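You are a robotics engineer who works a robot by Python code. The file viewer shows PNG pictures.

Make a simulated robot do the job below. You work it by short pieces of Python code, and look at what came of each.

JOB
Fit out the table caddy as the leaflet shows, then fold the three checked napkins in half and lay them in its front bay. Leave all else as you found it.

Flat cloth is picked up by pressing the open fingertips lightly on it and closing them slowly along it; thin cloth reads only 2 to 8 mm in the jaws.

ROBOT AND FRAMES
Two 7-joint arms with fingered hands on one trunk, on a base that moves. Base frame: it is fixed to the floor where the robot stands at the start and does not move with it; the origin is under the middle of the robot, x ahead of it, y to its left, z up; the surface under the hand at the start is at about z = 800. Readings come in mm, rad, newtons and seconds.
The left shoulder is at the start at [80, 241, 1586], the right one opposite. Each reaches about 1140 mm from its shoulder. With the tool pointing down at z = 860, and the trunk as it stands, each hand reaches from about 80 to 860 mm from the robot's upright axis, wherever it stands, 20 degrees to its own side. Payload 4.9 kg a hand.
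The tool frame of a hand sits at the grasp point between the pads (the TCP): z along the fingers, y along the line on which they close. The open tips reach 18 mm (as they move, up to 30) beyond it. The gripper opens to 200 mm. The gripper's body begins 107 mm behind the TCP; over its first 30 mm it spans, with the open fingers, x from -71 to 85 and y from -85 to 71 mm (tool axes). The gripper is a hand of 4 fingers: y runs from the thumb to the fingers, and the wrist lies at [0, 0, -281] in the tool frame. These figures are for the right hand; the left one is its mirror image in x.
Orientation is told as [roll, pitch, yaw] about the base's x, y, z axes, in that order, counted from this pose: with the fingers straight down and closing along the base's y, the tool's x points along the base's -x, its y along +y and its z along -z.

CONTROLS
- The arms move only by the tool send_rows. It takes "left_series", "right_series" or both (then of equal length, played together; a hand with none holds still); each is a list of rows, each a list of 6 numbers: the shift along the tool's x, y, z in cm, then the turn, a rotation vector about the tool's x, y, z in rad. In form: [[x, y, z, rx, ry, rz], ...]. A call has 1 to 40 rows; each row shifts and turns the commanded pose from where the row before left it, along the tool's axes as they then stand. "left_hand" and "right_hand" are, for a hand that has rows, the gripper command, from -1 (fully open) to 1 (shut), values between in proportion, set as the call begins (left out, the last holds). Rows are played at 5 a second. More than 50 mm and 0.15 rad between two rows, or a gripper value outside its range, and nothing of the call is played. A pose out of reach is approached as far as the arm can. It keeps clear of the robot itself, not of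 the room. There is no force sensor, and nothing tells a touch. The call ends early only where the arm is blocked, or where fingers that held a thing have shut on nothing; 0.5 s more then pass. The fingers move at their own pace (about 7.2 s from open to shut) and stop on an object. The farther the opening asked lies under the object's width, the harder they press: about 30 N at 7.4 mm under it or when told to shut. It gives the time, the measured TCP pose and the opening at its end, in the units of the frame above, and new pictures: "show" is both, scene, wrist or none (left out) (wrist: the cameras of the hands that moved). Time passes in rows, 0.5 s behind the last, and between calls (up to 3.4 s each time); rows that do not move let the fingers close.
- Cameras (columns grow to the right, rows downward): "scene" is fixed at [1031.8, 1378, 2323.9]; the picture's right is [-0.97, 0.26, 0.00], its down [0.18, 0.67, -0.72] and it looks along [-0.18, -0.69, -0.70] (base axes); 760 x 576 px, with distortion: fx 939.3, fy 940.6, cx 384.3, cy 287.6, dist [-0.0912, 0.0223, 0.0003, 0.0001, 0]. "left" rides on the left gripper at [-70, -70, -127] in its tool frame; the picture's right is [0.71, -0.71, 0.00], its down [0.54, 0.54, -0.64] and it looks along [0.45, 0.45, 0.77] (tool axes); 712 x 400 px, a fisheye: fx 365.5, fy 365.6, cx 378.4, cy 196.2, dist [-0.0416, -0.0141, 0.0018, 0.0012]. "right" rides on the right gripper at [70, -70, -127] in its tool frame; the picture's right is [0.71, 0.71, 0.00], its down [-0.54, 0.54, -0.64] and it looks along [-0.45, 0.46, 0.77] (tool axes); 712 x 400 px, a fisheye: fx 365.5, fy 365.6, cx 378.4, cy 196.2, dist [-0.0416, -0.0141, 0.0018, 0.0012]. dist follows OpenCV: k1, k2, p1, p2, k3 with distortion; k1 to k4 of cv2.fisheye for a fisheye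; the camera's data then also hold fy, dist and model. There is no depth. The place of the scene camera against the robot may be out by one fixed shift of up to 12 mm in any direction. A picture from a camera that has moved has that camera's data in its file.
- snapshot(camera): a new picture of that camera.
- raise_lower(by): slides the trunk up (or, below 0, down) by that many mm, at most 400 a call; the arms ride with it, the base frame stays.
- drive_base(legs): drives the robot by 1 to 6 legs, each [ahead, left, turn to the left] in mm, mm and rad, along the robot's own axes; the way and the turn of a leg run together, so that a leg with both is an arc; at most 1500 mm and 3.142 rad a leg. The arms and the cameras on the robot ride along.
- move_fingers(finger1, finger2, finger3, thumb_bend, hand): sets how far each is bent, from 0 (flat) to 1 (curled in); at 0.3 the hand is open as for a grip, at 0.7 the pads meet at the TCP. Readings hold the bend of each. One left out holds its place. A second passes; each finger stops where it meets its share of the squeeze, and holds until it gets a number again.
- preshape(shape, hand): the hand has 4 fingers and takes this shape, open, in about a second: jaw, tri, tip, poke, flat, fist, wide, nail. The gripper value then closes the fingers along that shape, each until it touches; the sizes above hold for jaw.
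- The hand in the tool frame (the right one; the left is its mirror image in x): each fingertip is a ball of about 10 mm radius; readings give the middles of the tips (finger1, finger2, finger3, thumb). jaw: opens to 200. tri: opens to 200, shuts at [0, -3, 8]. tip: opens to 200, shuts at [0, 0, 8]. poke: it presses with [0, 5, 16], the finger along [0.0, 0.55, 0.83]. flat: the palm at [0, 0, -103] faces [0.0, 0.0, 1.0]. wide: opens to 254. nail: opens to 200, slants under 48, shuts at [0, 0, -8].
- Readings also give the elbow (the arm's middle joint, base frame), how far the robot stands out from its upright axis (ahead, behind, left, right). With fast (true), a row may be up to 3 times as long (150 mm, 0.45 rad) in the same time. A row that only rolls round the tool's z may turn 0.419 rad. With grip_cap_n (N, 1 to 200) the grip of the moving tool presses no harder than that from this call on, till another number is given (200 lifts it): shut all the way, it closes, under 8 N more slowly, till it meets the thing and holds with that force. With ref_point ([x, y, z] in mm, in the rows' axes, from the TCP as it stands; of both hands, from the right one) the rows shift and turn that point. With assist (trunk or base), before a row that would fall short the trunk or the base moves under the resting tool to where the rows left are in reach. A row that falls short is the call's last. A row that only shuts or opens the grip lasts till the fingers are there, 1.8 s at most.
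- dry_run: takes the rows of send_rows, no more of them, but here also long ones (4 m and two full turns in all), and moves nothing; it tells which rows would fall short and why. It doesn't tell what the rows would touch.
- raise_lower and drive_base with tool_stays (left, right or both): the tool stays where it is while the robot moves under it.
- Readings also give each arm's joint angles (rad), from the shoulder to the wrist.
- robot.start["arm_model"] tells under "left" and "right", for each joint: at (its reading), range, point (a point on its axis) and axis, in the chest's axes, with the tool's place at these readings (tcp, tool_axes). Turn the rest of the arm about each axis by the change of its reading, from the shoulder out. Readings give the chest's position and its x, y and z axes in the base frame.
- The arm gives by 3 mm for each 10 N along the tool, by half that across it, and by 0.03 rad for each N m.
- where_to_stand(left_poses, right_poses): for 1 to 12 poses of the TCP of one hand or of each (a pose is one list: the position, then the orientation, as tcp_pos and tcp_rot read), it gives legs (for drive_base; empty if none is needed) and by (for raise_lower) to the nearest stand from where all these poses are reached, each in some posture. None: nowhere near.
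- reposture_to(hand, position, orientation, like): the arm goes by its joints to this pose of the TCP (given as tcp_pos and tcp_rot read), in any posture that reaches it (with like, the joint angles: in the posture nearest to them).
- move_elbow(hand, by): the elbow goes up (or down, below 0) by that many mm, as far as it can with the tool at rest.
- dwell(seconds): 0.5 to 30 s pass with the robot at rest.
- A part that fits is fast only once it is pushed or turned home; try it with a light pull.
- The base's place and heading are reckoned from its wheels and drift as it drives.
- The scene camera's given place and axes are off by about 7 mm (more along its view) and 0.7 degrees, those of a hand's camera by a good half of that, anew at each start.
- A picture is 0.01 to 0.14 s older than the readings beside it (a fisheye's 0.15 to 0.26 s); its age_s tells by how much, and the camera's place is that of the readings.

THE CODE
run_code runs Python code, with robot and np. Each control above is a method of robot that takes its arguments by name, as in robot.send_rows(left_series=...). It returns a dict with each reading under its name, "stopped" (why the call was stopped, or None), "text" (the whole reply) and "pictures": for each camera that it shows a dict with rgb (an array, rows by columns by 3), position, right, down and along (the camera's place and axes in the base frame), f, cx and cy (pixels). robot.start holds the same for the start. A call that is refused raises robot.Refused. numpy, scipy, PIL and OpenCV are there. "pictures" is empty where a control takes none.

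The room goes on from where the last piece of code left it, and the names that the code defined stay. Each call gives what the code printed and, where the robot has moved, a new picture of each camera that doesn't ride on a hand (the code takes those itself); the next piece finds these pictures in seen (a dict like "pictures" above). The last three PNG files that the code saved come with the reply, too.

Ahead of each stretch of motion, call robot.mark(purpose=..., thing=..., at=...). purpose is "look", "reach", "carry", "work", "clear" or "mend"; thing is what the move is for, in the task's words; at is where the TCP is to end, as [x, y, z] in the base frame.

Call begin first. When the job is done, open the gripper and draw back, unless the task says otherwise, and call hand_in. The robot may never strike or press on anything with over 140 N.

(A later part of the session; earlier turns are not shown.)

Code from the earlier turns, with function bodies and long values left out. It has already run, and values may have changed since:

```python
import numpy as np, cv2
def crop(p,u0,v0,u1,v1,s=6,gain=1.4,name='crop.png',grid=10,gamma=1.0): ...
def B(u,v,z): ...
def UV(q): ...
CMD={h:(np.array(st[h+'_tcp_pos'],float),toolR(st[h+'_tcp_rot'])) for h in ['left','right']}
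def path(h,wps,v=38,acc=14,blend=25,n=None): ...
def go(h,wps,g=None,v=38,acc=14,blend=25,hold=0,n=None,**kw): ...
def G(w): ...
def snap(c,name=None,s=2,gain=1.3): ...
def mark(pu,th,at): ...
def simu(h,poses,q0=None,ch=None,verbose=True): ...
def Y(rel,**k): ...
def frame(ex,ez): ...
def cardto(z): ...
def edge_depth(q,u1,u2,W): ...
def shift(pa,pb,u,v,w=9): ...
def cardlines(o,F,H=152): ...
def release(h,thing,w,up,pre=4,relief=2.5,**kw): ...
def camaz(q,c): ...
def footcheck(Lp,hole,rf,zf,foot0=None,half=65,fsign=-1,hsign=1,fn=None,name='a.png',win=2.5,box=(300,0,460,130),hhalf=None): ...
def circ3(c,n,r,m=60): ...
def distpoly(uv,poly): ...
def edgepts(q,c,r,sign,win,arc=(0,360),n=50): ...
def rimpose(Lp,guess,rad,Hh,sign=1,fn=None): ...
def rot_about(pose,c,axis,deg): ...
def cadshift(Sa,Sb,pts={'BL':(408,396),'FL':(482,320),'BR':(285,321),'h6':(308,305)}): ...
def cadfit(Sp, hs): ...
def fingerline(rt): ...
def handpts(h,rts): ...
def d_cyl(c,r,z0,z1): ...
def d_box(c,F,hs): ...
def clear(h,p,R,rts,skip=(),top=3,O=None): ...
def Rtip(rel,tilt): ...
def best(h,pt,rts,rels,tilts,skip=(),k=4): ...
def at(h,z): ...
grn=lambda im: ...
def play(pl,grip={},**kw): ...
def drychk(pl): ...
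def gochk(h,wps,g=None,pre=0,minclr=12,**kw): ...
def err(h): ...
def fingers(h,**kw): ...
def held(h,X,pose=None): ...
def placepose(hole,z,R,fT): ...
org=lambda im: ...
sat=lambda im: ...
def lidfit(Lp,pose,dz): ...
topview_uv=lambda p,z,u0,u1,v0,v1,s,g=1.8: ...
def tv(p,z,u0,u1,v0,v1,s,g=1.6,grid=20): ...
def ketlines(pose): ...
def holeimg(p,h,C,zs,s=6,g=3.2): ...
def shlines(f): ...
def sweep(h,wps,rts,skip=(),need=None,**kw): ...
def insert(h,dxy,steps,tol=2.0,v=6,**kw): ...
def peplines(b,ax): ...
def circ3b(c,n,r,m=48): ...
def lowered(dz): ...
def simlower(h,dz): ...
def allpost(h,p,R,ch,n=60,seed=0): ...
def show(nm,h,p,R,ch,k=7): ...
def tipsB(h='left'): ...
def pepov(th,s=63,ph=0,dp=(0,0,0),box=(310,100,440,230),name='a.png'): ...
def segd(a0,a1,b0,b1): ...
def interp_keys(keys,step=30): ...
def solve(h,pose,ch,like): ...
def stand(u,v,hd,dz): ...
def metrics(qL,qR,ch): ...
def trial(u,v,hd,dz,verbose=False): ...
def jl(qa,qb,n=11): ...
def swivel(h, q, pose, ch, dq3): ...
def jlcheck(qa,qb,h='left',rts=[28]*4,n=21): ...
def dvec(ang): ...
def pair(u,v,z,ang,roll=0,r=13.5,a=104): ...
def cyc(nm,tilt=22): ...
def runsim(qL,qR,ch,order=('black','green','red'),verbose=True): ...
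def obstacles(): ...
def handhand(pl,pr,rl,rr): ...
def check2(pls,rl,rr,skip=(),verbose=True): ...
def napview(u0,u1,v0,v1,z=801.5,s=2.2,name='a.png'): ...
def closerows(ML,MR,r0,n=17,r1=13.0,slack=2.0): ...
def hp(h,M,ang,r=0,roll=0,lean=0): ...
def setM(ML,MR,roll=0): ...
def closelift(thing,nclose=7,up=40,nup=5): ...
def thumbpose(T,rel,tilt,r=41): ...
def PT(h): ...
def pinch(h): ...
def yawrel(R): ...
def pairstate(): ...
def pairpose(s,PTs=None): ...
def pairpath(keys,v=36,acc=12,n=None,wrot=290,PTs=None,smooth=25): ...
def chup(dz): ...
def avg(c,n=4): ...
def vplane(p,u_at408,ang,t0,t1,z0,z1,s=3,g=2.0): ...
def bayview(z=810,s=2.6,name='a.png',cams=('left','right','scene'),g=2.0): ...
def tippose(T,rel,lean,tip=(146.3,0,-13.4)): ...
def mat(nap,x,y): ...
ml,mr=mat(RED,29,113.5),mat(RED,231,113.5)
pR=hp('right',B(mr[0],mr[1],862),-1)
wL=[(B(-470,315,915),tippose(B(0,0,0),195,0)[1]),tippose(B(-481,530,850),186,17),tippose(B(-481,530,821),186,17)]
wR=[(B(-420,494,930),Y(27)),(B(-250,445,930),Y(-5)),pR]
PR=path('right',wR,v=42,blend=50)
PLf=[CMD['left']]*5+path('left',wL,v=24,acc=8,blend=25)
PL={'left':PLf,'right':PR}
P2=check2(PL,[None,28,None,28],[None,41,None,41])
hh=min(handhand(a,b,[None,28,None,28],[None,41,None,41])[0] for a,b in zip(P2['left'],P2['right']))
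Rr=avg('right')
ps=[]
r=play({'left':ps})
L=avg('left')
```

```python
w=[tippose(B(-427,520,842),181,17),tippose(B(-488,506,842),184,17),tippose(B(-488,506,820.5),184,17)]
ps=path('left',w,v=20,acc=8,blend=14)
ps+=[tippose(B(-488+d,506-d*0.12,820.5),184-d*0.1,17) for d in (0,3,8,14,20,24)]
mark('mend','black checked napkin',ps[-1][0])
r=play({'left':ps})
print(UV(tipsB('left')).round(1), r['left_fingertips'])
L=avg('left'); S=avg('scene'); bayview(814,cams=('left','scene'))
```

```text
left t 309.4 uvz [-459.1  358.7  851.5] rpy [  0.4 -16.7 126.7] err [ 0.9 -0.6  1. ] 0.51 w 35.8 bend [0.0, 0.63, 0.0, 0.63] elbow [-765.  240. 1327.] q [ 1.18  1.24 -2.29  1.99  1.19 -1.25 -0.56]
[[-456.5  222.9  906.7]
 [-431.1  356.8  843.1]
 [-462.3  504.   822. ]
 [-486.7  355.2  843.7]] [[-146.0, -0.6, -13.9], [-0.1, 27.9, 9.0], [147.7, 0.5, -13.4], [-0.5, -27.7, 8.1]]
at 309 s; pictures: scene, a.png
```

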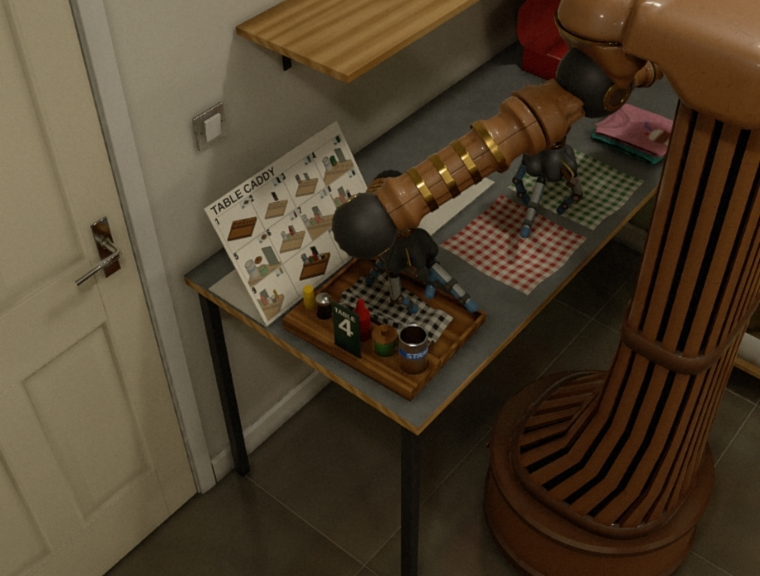

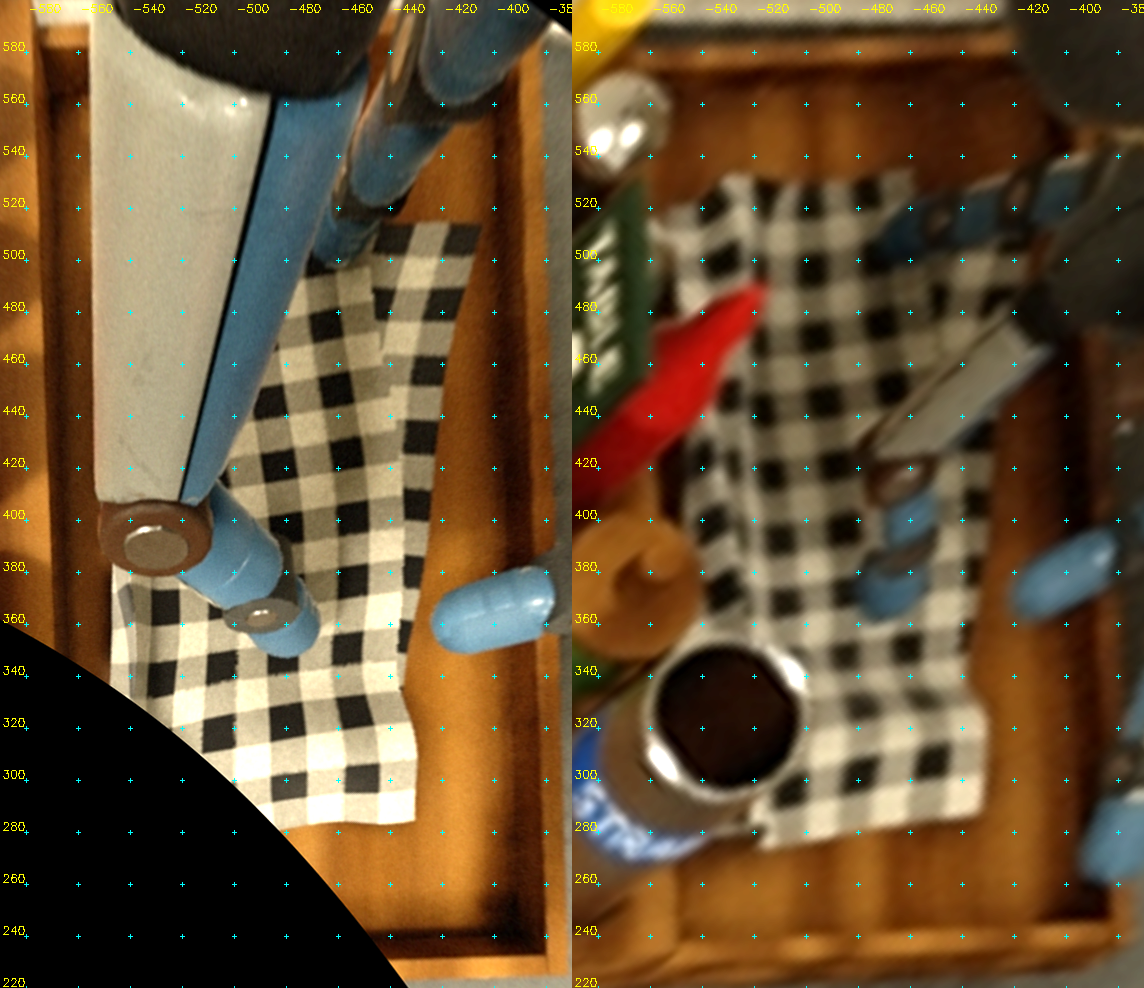

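```python
ps=[tippose(B(-464+d,503-d*0.12,819.5),181.6-d*0.1,17) for d in (2,6,11,17,23,29,34,36)]
mark('mend','black checked napkin',ps[-1][0])
r=play({'left':ps})
print(UV(tipsB('left')).round(1), r['left_fingertips'])
L=avg('left'); S=avg('scene'); bayview(814,cams=('left','scene'))
```

```text
left t 311.3 uvz [-432.6  354.7  850.5] rpy [  0.2 -16.5 123.4] err [ 0.4 -0.3  1. ] 0.55 w 35.8 bend [0.0, 0.63, 0.0, 0.63] elbow [-751.  257. 1318.] q [ 1.13  1.22 -2.29  2.01  1.16 -1.27 -0.54]
[[-437.7  218.7  905.3]
 [-404.8  351.1  842. ]
 [-428.5  498.5  821.8]
 [-460.4  352.8  842.8]] [[-146.0, -0.6, -13.9], [-0.1, 27.9, 9.0], [146.1, -0.6, -13.4], [-0.5, -27.7, 8.1]]
at 311 s; pictures: scene, a.png
```

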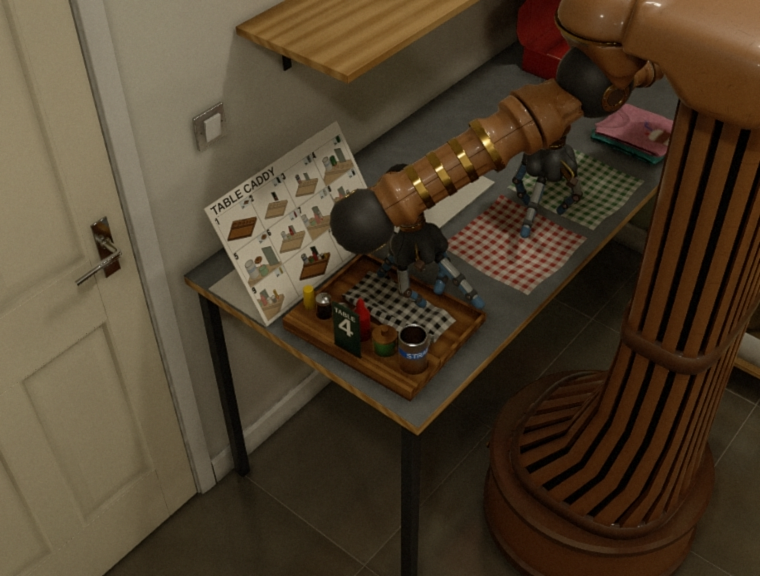

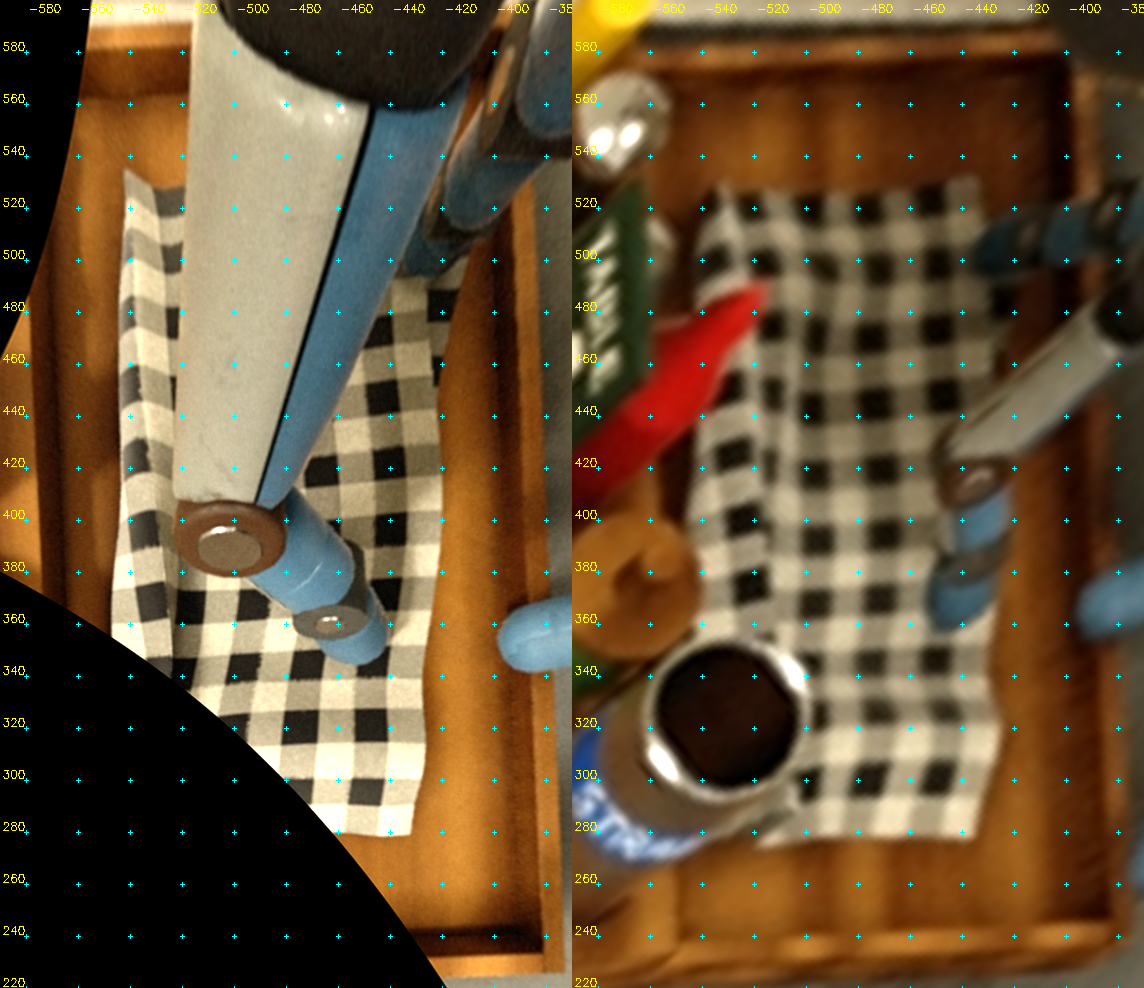

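```python
pLh=hp('left',B(ml[0],ml[1],856),-1)
w=[tippose(B(-426,497,858),177,14),(B(-320,335,895),Y(140)),pLh]
ps=path('left',w,v=40,acc=12,blend=25)
P2=check2({'left':ps},[None,41,None,41],[None,41,None,41])
drychk({'left':ps})
mark('reach','red checked napkin',ps[-1][0])
r=play({'left':ps},{'left':G(62)})
L=avg('left'); Rr=avg('right'); S=avg('scene'); crop(S,280,170,620,410,4,1.5,'s.png',20); crop(L,0,0,712,400,2,1.4,'l.png',50); napview(-290,50,180,490,s=2.4)
```

```text
rows 15 {'left': ((9.6, 'frontwall', 'f3'), 0), 'right': ((51.5, 'table', 'f2'), 0)} hands ((22.5, 'f3', 'f1'), 14) 
 shelf 113 238 ikerr 0.0 arms/trunk [ 91. 164. 177.] 
 end [ 0.55  1.23 -2.36  2.18  0.79 -1.21 -1.04] [ 1.23  0.84 -2.33  2.25  0.57 -1.59  1.08]
left t 315.2 uvz [-222.7  319.3  864.1] rpy [-0.1  0.  46.3] err [ 0.  -0.6  0.1] 0.11 w 61.6 bend [0.0, 0.58, 0.0, 0.57] elbow [-585.  419. 1319.] q [ 0.55  1.23 -2.37  2.19  0.78 -1.21 -1.02]
at 315 s; pictures: scene, s.png, l.png, a.png
```

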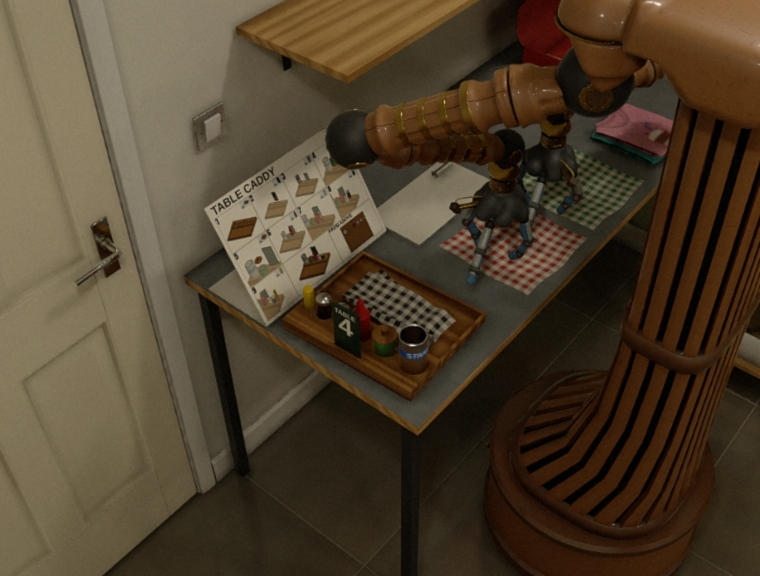

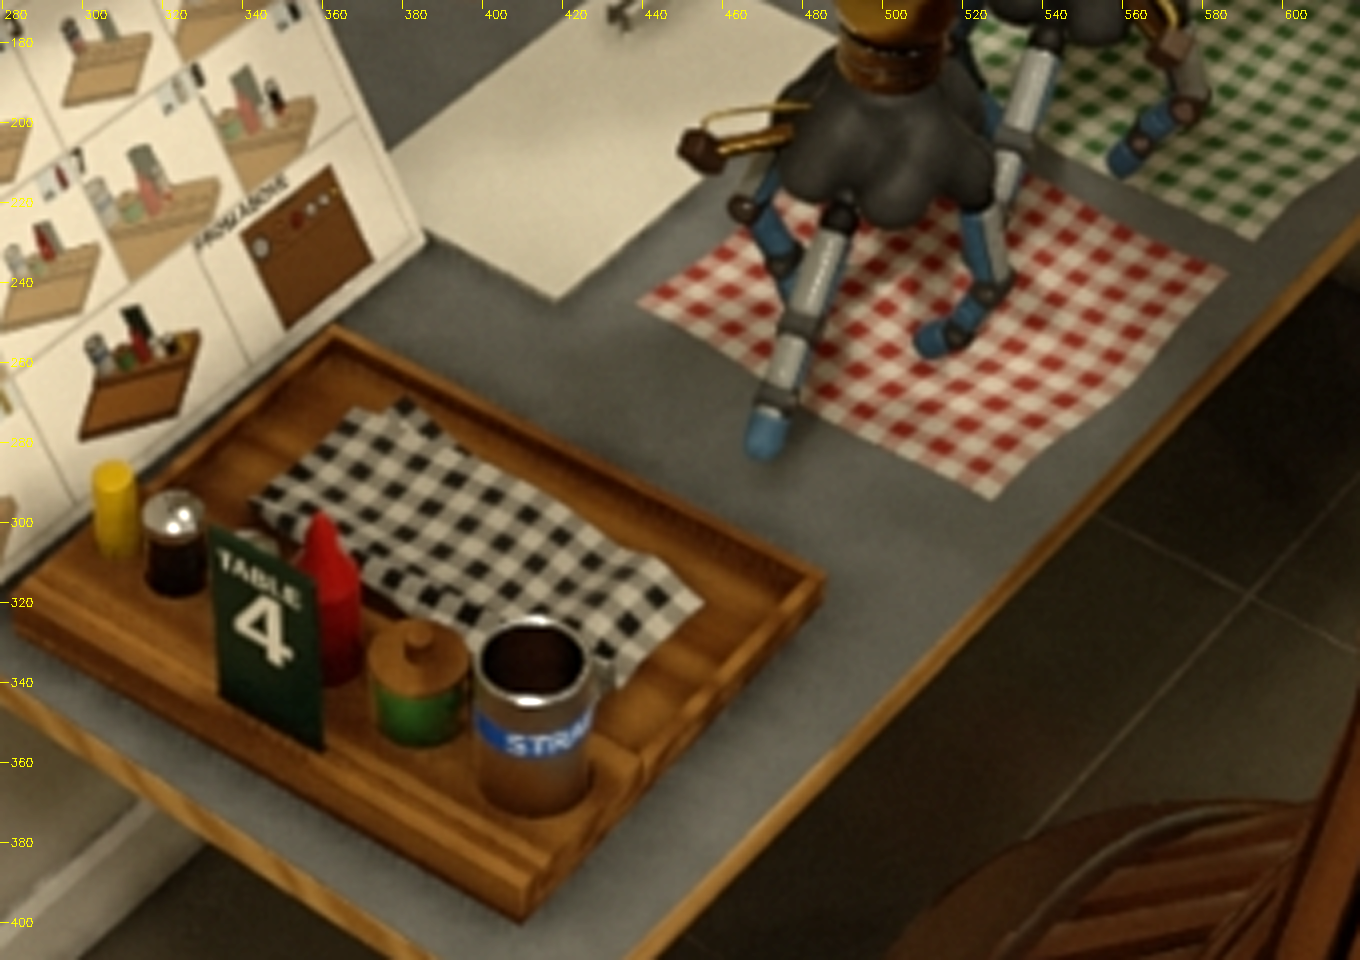

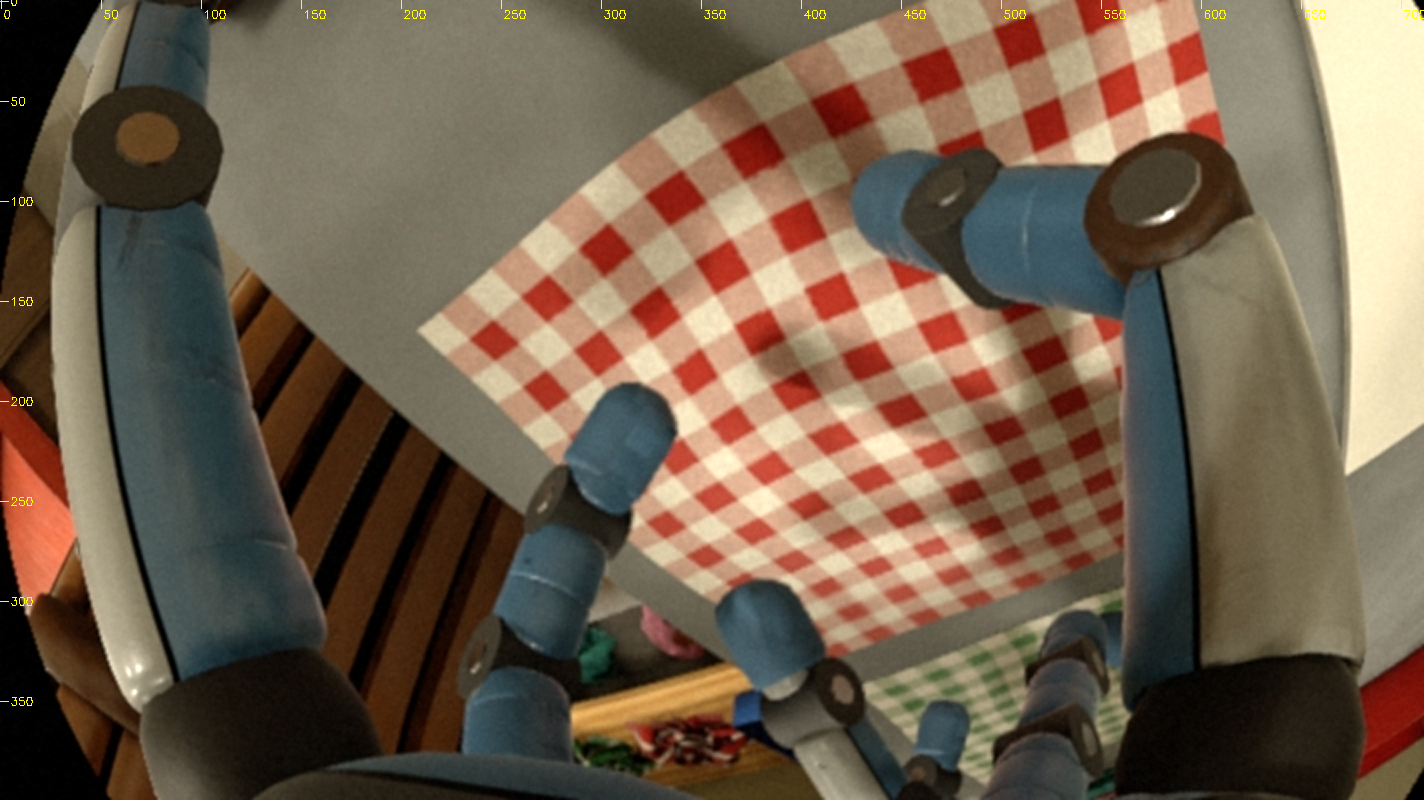

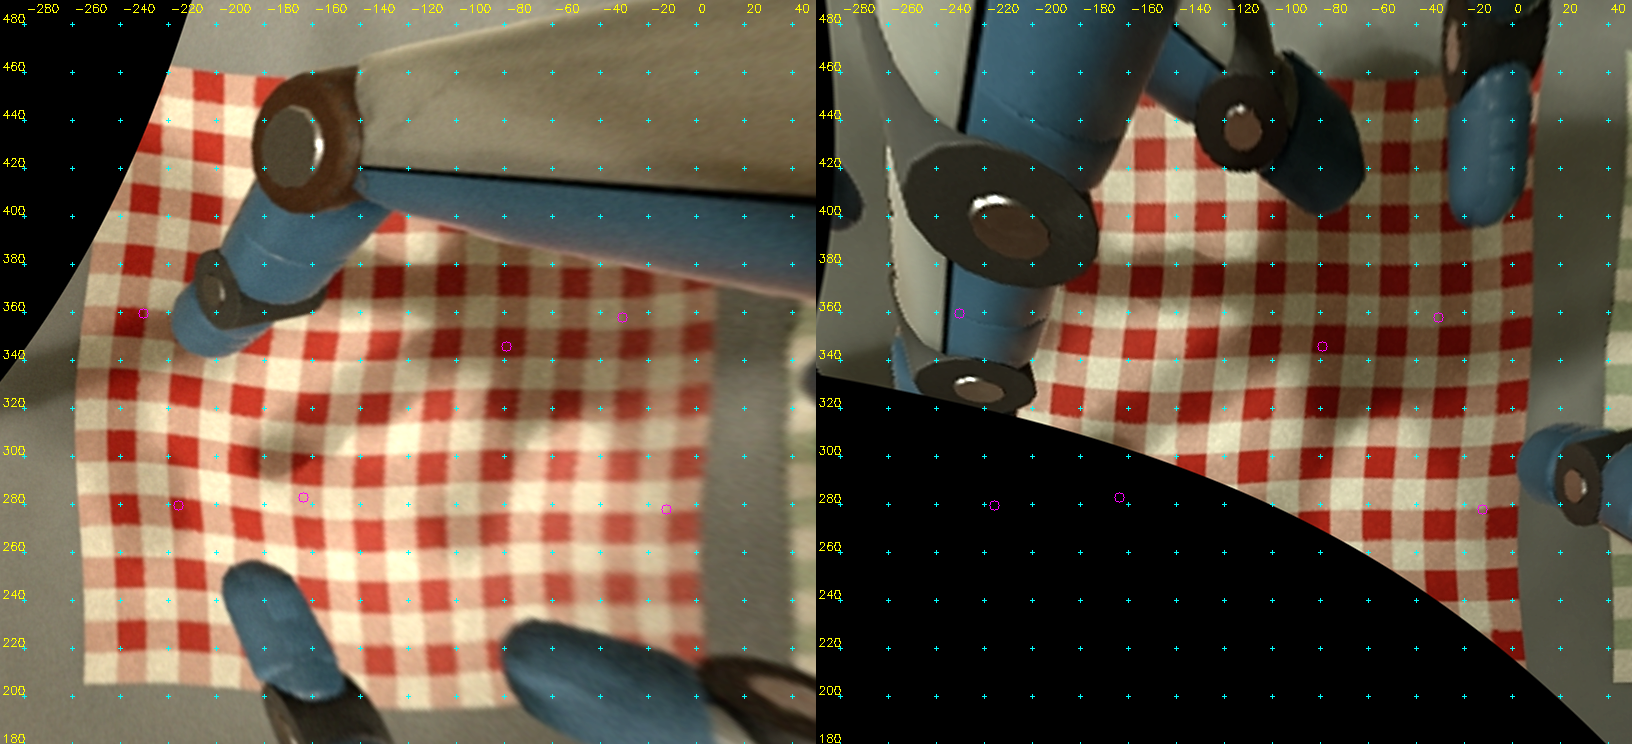

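```python
pl=hp('left',B(-225.0,319.5,809.9),-1); pr=hp('right',B(-22.5,313.0,810.6),-1)
PL={'left':path('left',[pl],n=6),'right':path('right',[pr],n=6)}
P2=check2(PL,[None,41,None,41],[None,41,None,41],skip=('table',))
mark('reach','red checked napkin',pl[0])
r=play(PL)
print(UV(tipsB('left')).round(1),UV(tipsB('right')).round(1),r['left_fingertips'],r['right_fingertips'])
L=avg('left'); Rr=avg('right'); napview(-290,50,180,490,s=2.4)
```

```text
rows 6 {'left': ((14.9, 'frontwall', 'f1'), 5), 'right': ((116.4, 'mat', 'f2'), 5)} hands ((22.8, 'f3', 'f1'), 0) 
 shelf 112 240 ikerr 0.0 arms/trunk [ 91. 164. 173.] 
 end [ 0.54  1.18 -2.41  2.09  0.74 -1.15 -1.05] [ 1.23  0.82 -2.4   2.14  0.52 -1.49  1.07]
left t 316.7 uvz [-224.3  318.4  819.9] rpy [ 0.1  0.1 46.2] err [ 0.7 -1.1  2. ] 0.19 w 62.0 bend [0.0, 0.58, 0.0, 0.57] elbow [-579.  411. 1297.] q [ 0.55  1.18 -2.42  2.1   0.73 -1.15 -1.04]
right t 316.7 uvz [-22.4 313.3 819.2] rpy [  -0.1    0.  -130.9] err [0.1 0.3 0.6] 0.24 w 62.4 bend [0.0, 0.58, 0.0, 0.57] elbow [ 367.  188. 1168.] q [ 1.23  0.82 -2.4   2.15  0.51 -1.5   1.08]
[[-367.8  291.4  833.5]
 [-217.3  278.3  811.6]
 [ -80.7  344.6  833.3]
 [-231.6  358.4  812.1]] [[-164.4  278.8  833.6]
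 [ -31.7  352.3  811.2]
 [ 119.1  348.   833.4]
 [ -12.3  274.8  811.4]] [[-146.0, -0.6, -13.9], [-0.7, 40.7, 8.4], [146.0, 1.4, -13.1], [0.4, -40.7, 7.7]] [[146.1, 0.3, -14.4], [-0.3, 40.1, 7.9], [-145.7, -0.1, -14.2], [-0.7, -39.8, 7.9]]
at 317 s; pictures: scene, a.png
```

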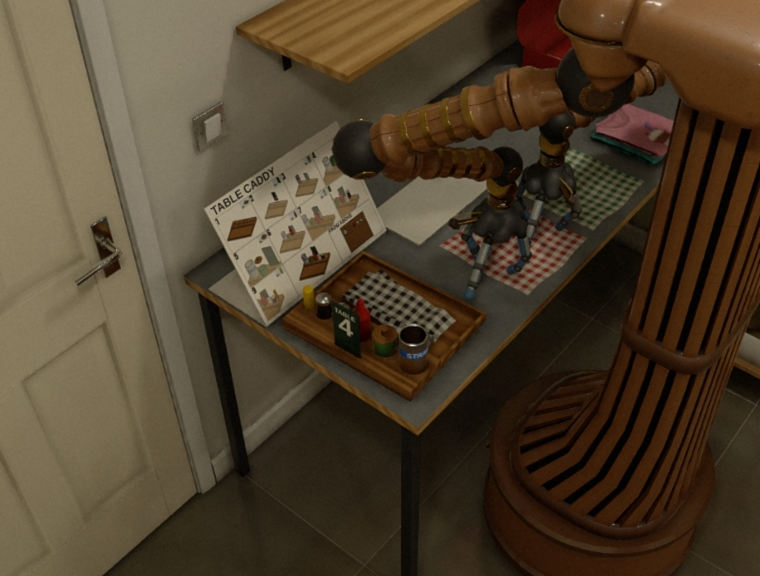

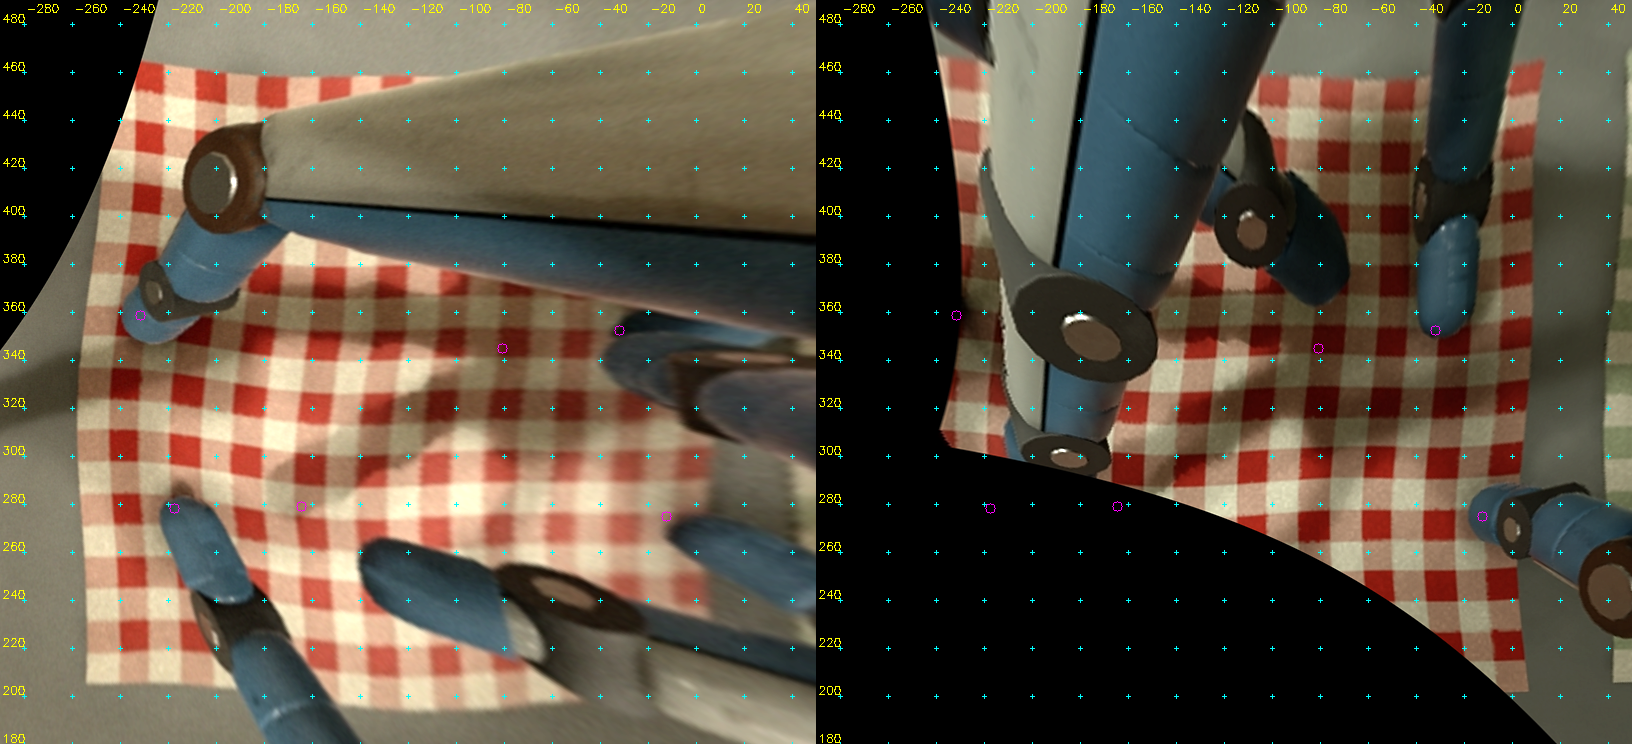

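```python
PL={h:[(CMD[h][0]-[0,0,0.03*i],CMD[h][1]) for i in range(1,9)] for h in CMD}
mark('work','red checked napkin',CMD['left'][0])
r=play(PL,{'left':1,'right':1},grip_cap_n=22)
print(UV(tipsB('left')).round(1),UV(tipsB('right')).round(1),r['left_fingertips'],r['right_fingertips'])
L=snap('left','l.png'); Rr=snap('right','r.png')
```

```text
left t 321.1 uvz [-224.4  320.   819.2] rpy [-0.2  0.1 46.3] err [0.6 0.5 1.5] 0.21 w 3.4 bend [0.26, 0.69, 0.26, 0.7] elbow [-579.  411. 1296.] q [ 0.55  1.18 -2.42  2.1   0.73 -1.16 -1.04]
right t 321.1 uvz [-23.  313.2 820.4] rpy [   0.1    0.  -130.9] err [-0.5  0.2  2. ] 0.24 w 0.0 bend [0.26, 0.68, 0.26, 0.7] elbow [ 369.  189. 1169.] q [ 1.23  0.82 -2.4   2.15  0.51 -1.49  1.08]
[[-338.5  297.7  812.9]
 [-221.   306.2  813.2]
 [-111.4  343.2  813.8]
 [-225.   322.8  811.1]] [[-135.7  285.6  813.2]
 [ -25.8  325.3  811. ]
 [  89.9  340.9  814.5]
 [ -21.   306.2  811.6]] [[-116.3, 0.1, 6.1], [0.7, 14.2, 6.0], [115.3, -1.2, 5.6], [-0.1, -2.8, 8.1]] [[116.1, 0.0, 7.2], [-0.1, 12.4, 9.4], [-116.2, 0.0, 5.9], [-0.2, -7.3, 8.8]]
at 321 s; pictures: scene, l.png, r.png
```

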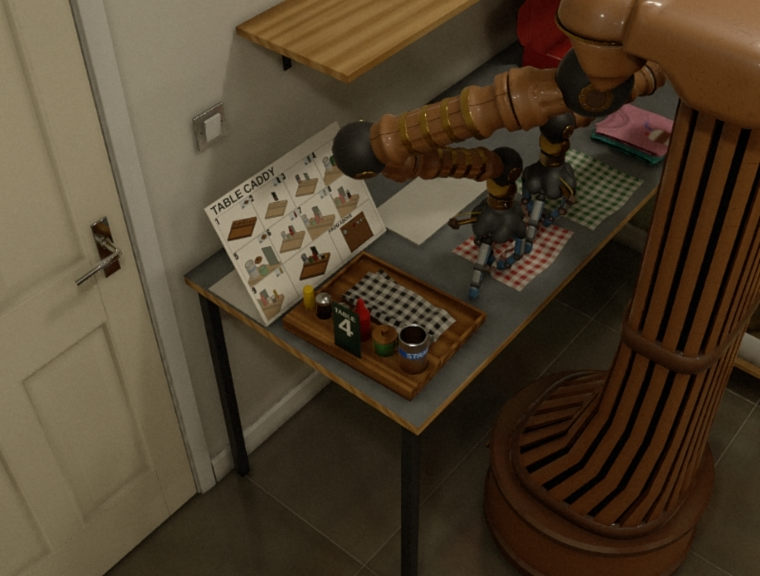

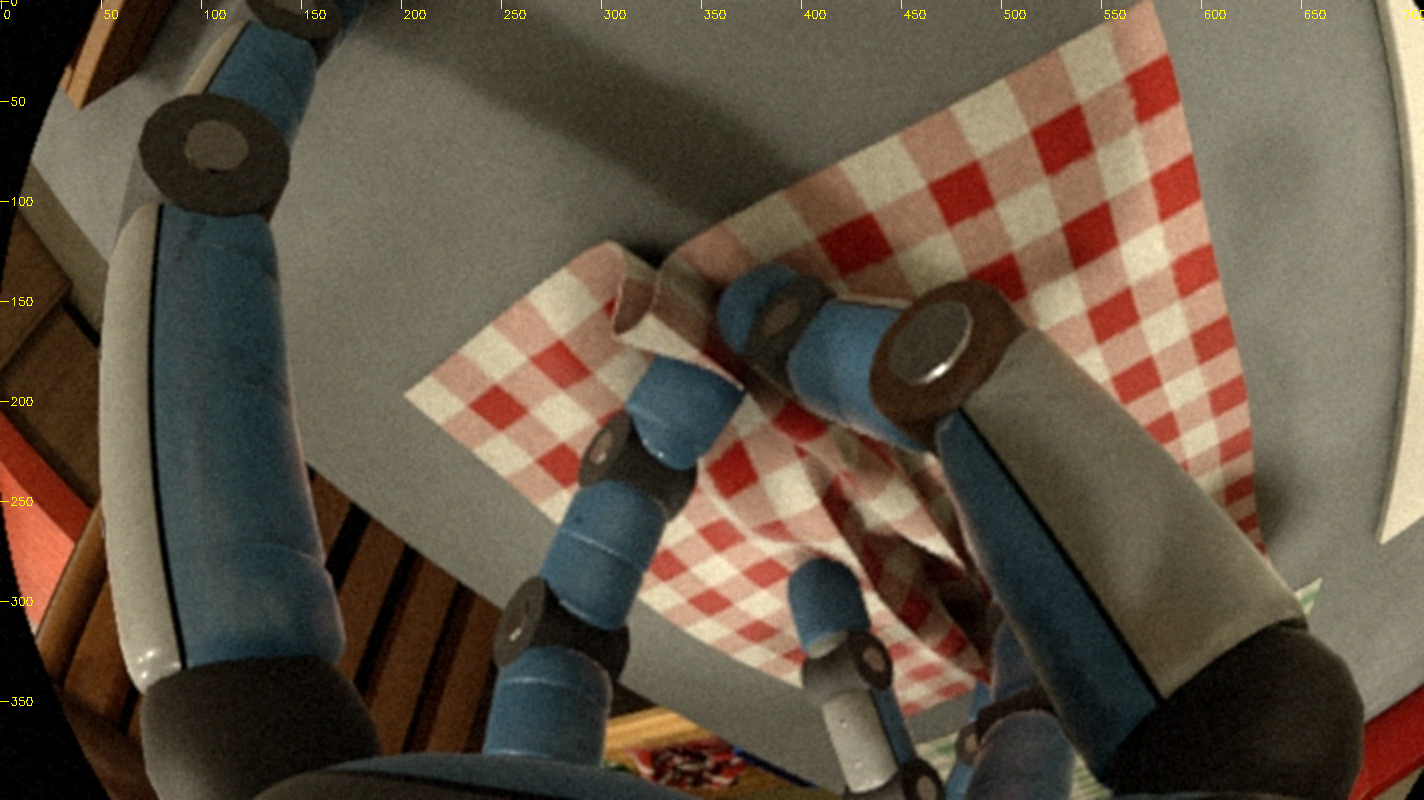

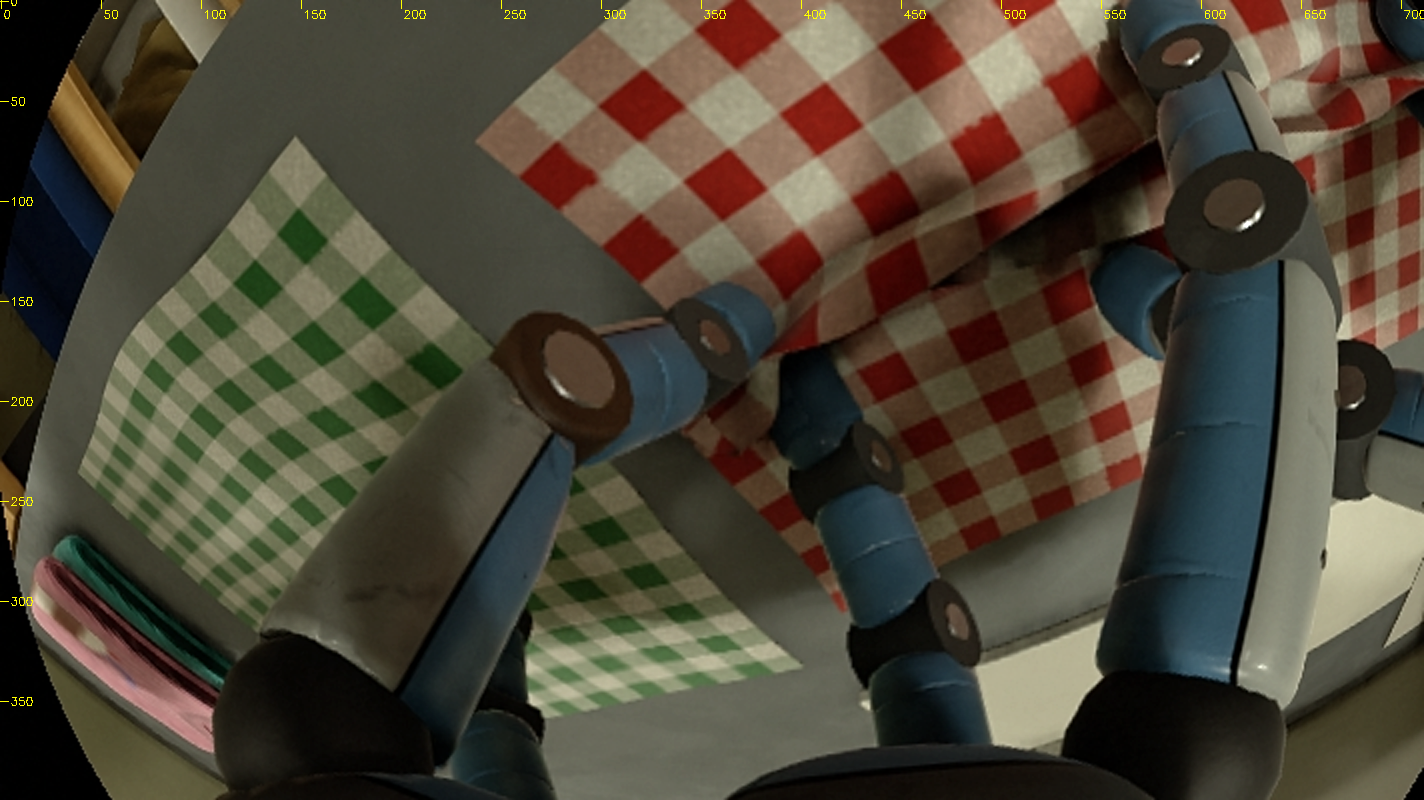

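```python
s0=pairstate(); print(s0.round(1))
s1=s0.copy(); s1[2]=875; s1[5]=100; s1[8]=0
PL,Ks=pairpath([s0,s1],v=20,acc=7)
mark('carry','red checked napkin',PL['left'][-1][0])
r=play(PL)
print(r['left_fingertips'],r['right_fingertips'])
L=snap('left','l.png'); Rr=snap('right','r.png')
```

```text
[-123.3  314.7  809.9    0.4    0.   100.3  100.6  -76.4   -0.7]
left t 323.5 uvz [-224.5  319.1  882.8] rpy [-0.1  0.  46.3] err [ 0.2 -0.4  0.8] 0.11 w 3.4 bend [0.26, 0.69, 0.26, 0.7] elbow [-589.  423. 1332.] q [ 0.56  1.26 -2.35  2.23  0.8  -1.23 -1.01]
right t 323.5 uvz [-24.2 313.1 883.6] rpy [  -0.1    0.  -130.9] err [-1.4  0.1 -0.5] 0.24 w 0.0 bend [0.26, 0.68, 0.26, 0.7] elbow [ 374.  196. 1177.] q [ 1.22  0.84 -2.33  2.29  0.57 -1.63  1.11]
[[-116.3, 0.1, 6.1], [0.7, 14.2, 6.0], [115.3, -1.2, 5.6], [-0.1, -2.8, 8.1]] [[116.1, 0.0, 7.2], [-0.1, 12.4, 9.4], [-116.2, 0.0, 5.9], [-0.2, -7.3, 8.8]]
at 324 s; pictures: scene, l.png, r.png
```

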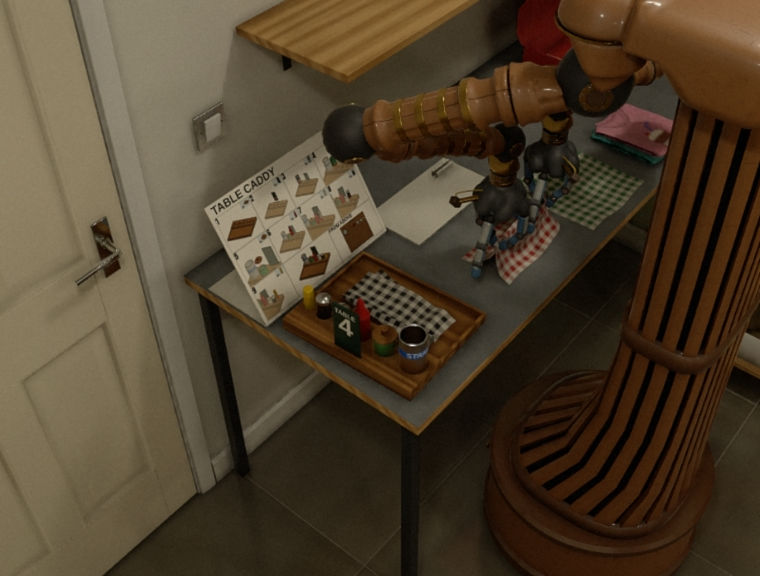

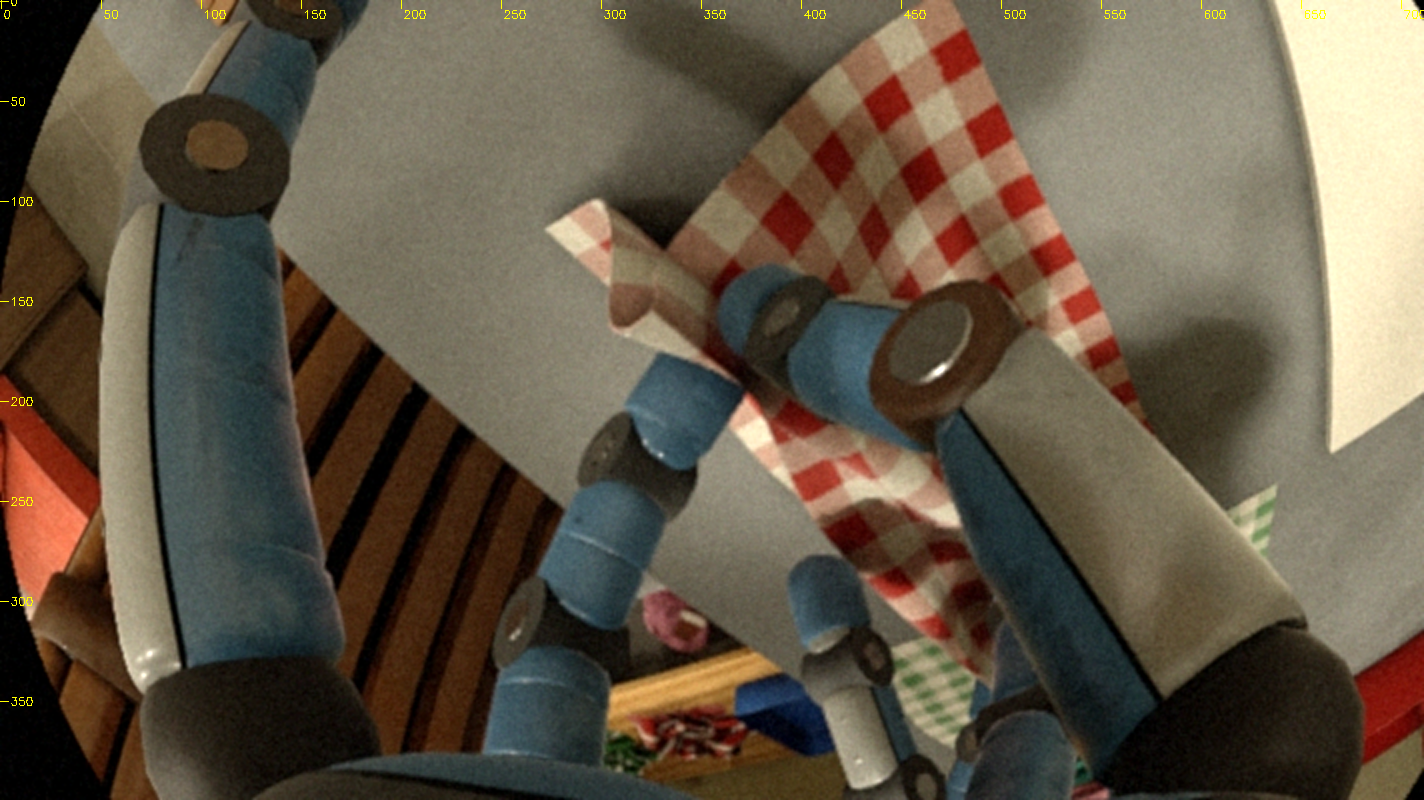

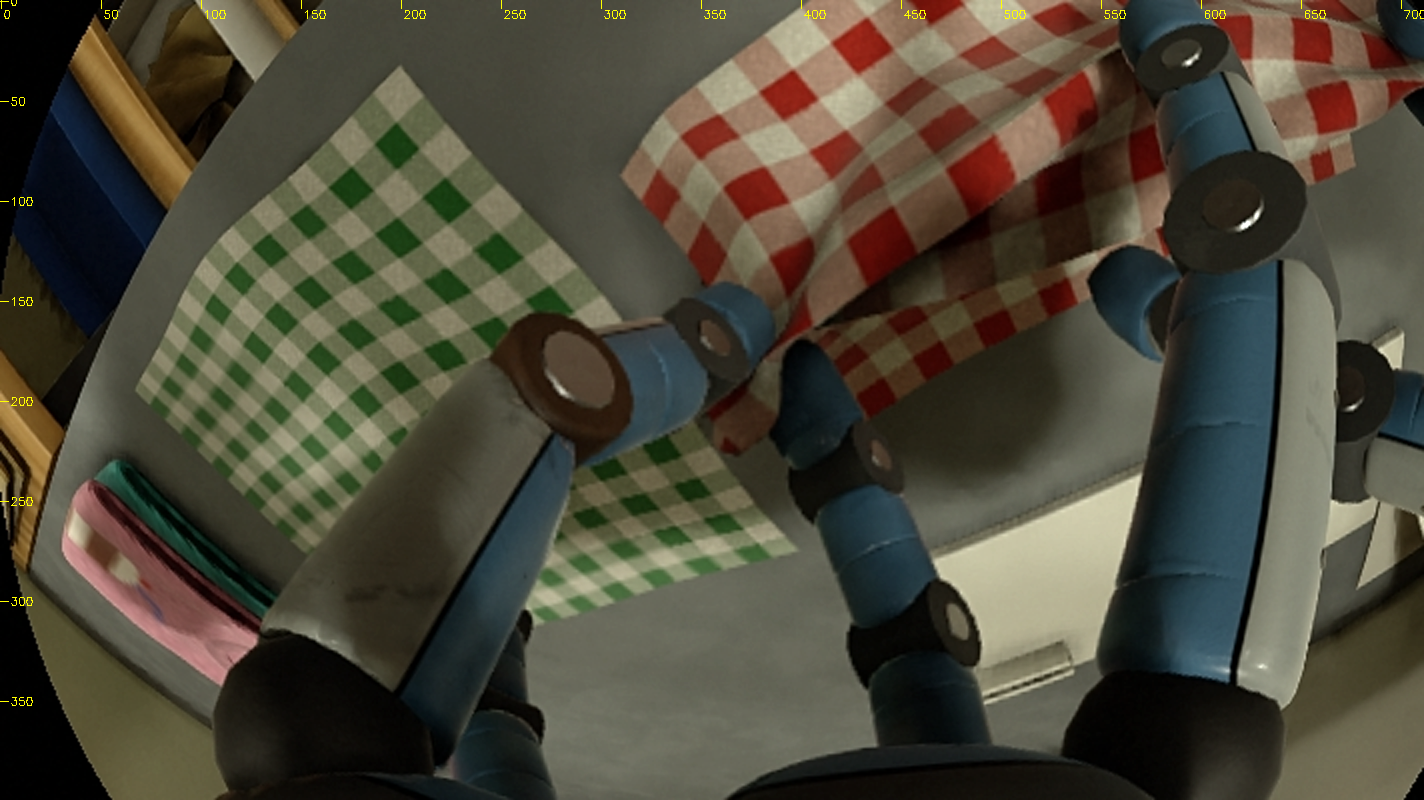

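```python
s0=pairstate()
keys=[s0,[-150,335,930,14,0,101,102,-75,0],[-240,385,954,55,0,101,103,-74,0],[-335,400,955,93,0,101,104,-73,0]]
PL,Ks=pairpath(keys,v=36)
P2=check2(PL,[116,14,116,4],[116,12,116,8])
oL=simu('left',PL['left'],verbose=False); print(np.abs([x[0] for x in oL]).max(0).round(2))
drychk(PL)
mark('carry','red checked napkin',PL['left'][-1][0])
r=play(PL)
print(r['left_fingertips'],r['right_fingertips'])
S=avg('scene'); L=avg('left'); Rr=avg('right')
crop(S,390,200,520,320,8,1.8,'s.png',10); crop(L,0,0,712,400,2,1.4,'l.png',50); crop(Rr,0,0,712,400,2,1.8,'r.png',50)
```

```text
rows 18 {'left': ((65.5, 'frontwall', 'f1'), 0), 'right': ((33.2, 'shelf', 'wrist'), 16)} hands ((26.6, 'f3', 'f1'), 0) 
 shelf 111 30 ikerr 0.0 arms/trunk [ 92. 165. 176.] 
 end [ 1.2   1.1  -2.28  2.49  0.74 -1.58  0.18] [ 0.07  1.1  -1.65  1.58  1.1  -1.5  -0.36]
[1.2  1.29 2.34 2.49 0.85 1.58 1.01]
left t 328.4 uvz [-335.   296.5  962.3] rpy [  0.2   0.2 142.3] err [ 0.1 -0.7  0.2] 0.29 w 3.6 bend [0.26, 0.69, 0.26, 0.7] elbow [-741.  218. 1267.] q [ 1.21  1.09 -2.29  2.5   0.72 -1.59  0.19]
right t 328.4 uvz [-338.3  502.4  963.1] rpy [ -0.2   0.1 -35.1] err [-0.5  0.9 -1. ] 0.46 w 0.0 bend [0.26, 0.68, 0.26, 0.7] elbow [  73.  458. 1292.] q [ 0.07  1.1  -1.66  1.59  1.1  -1.51 -0.35]
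[[-116.3, 0.1, 6.1], [-1.0, 15.1, 6.2], [115.3, -1.2, 5.6], [0.1, -2.5, 7.1]] [[116.1, 0.0, 7.2], [-1.3, 12.1, 8.3], [-116.2, 0.0, 5.9], [-0.2, -7.3, 8.8]]
at 329 s; pictures: scene, s.png, l.png, r.png
```

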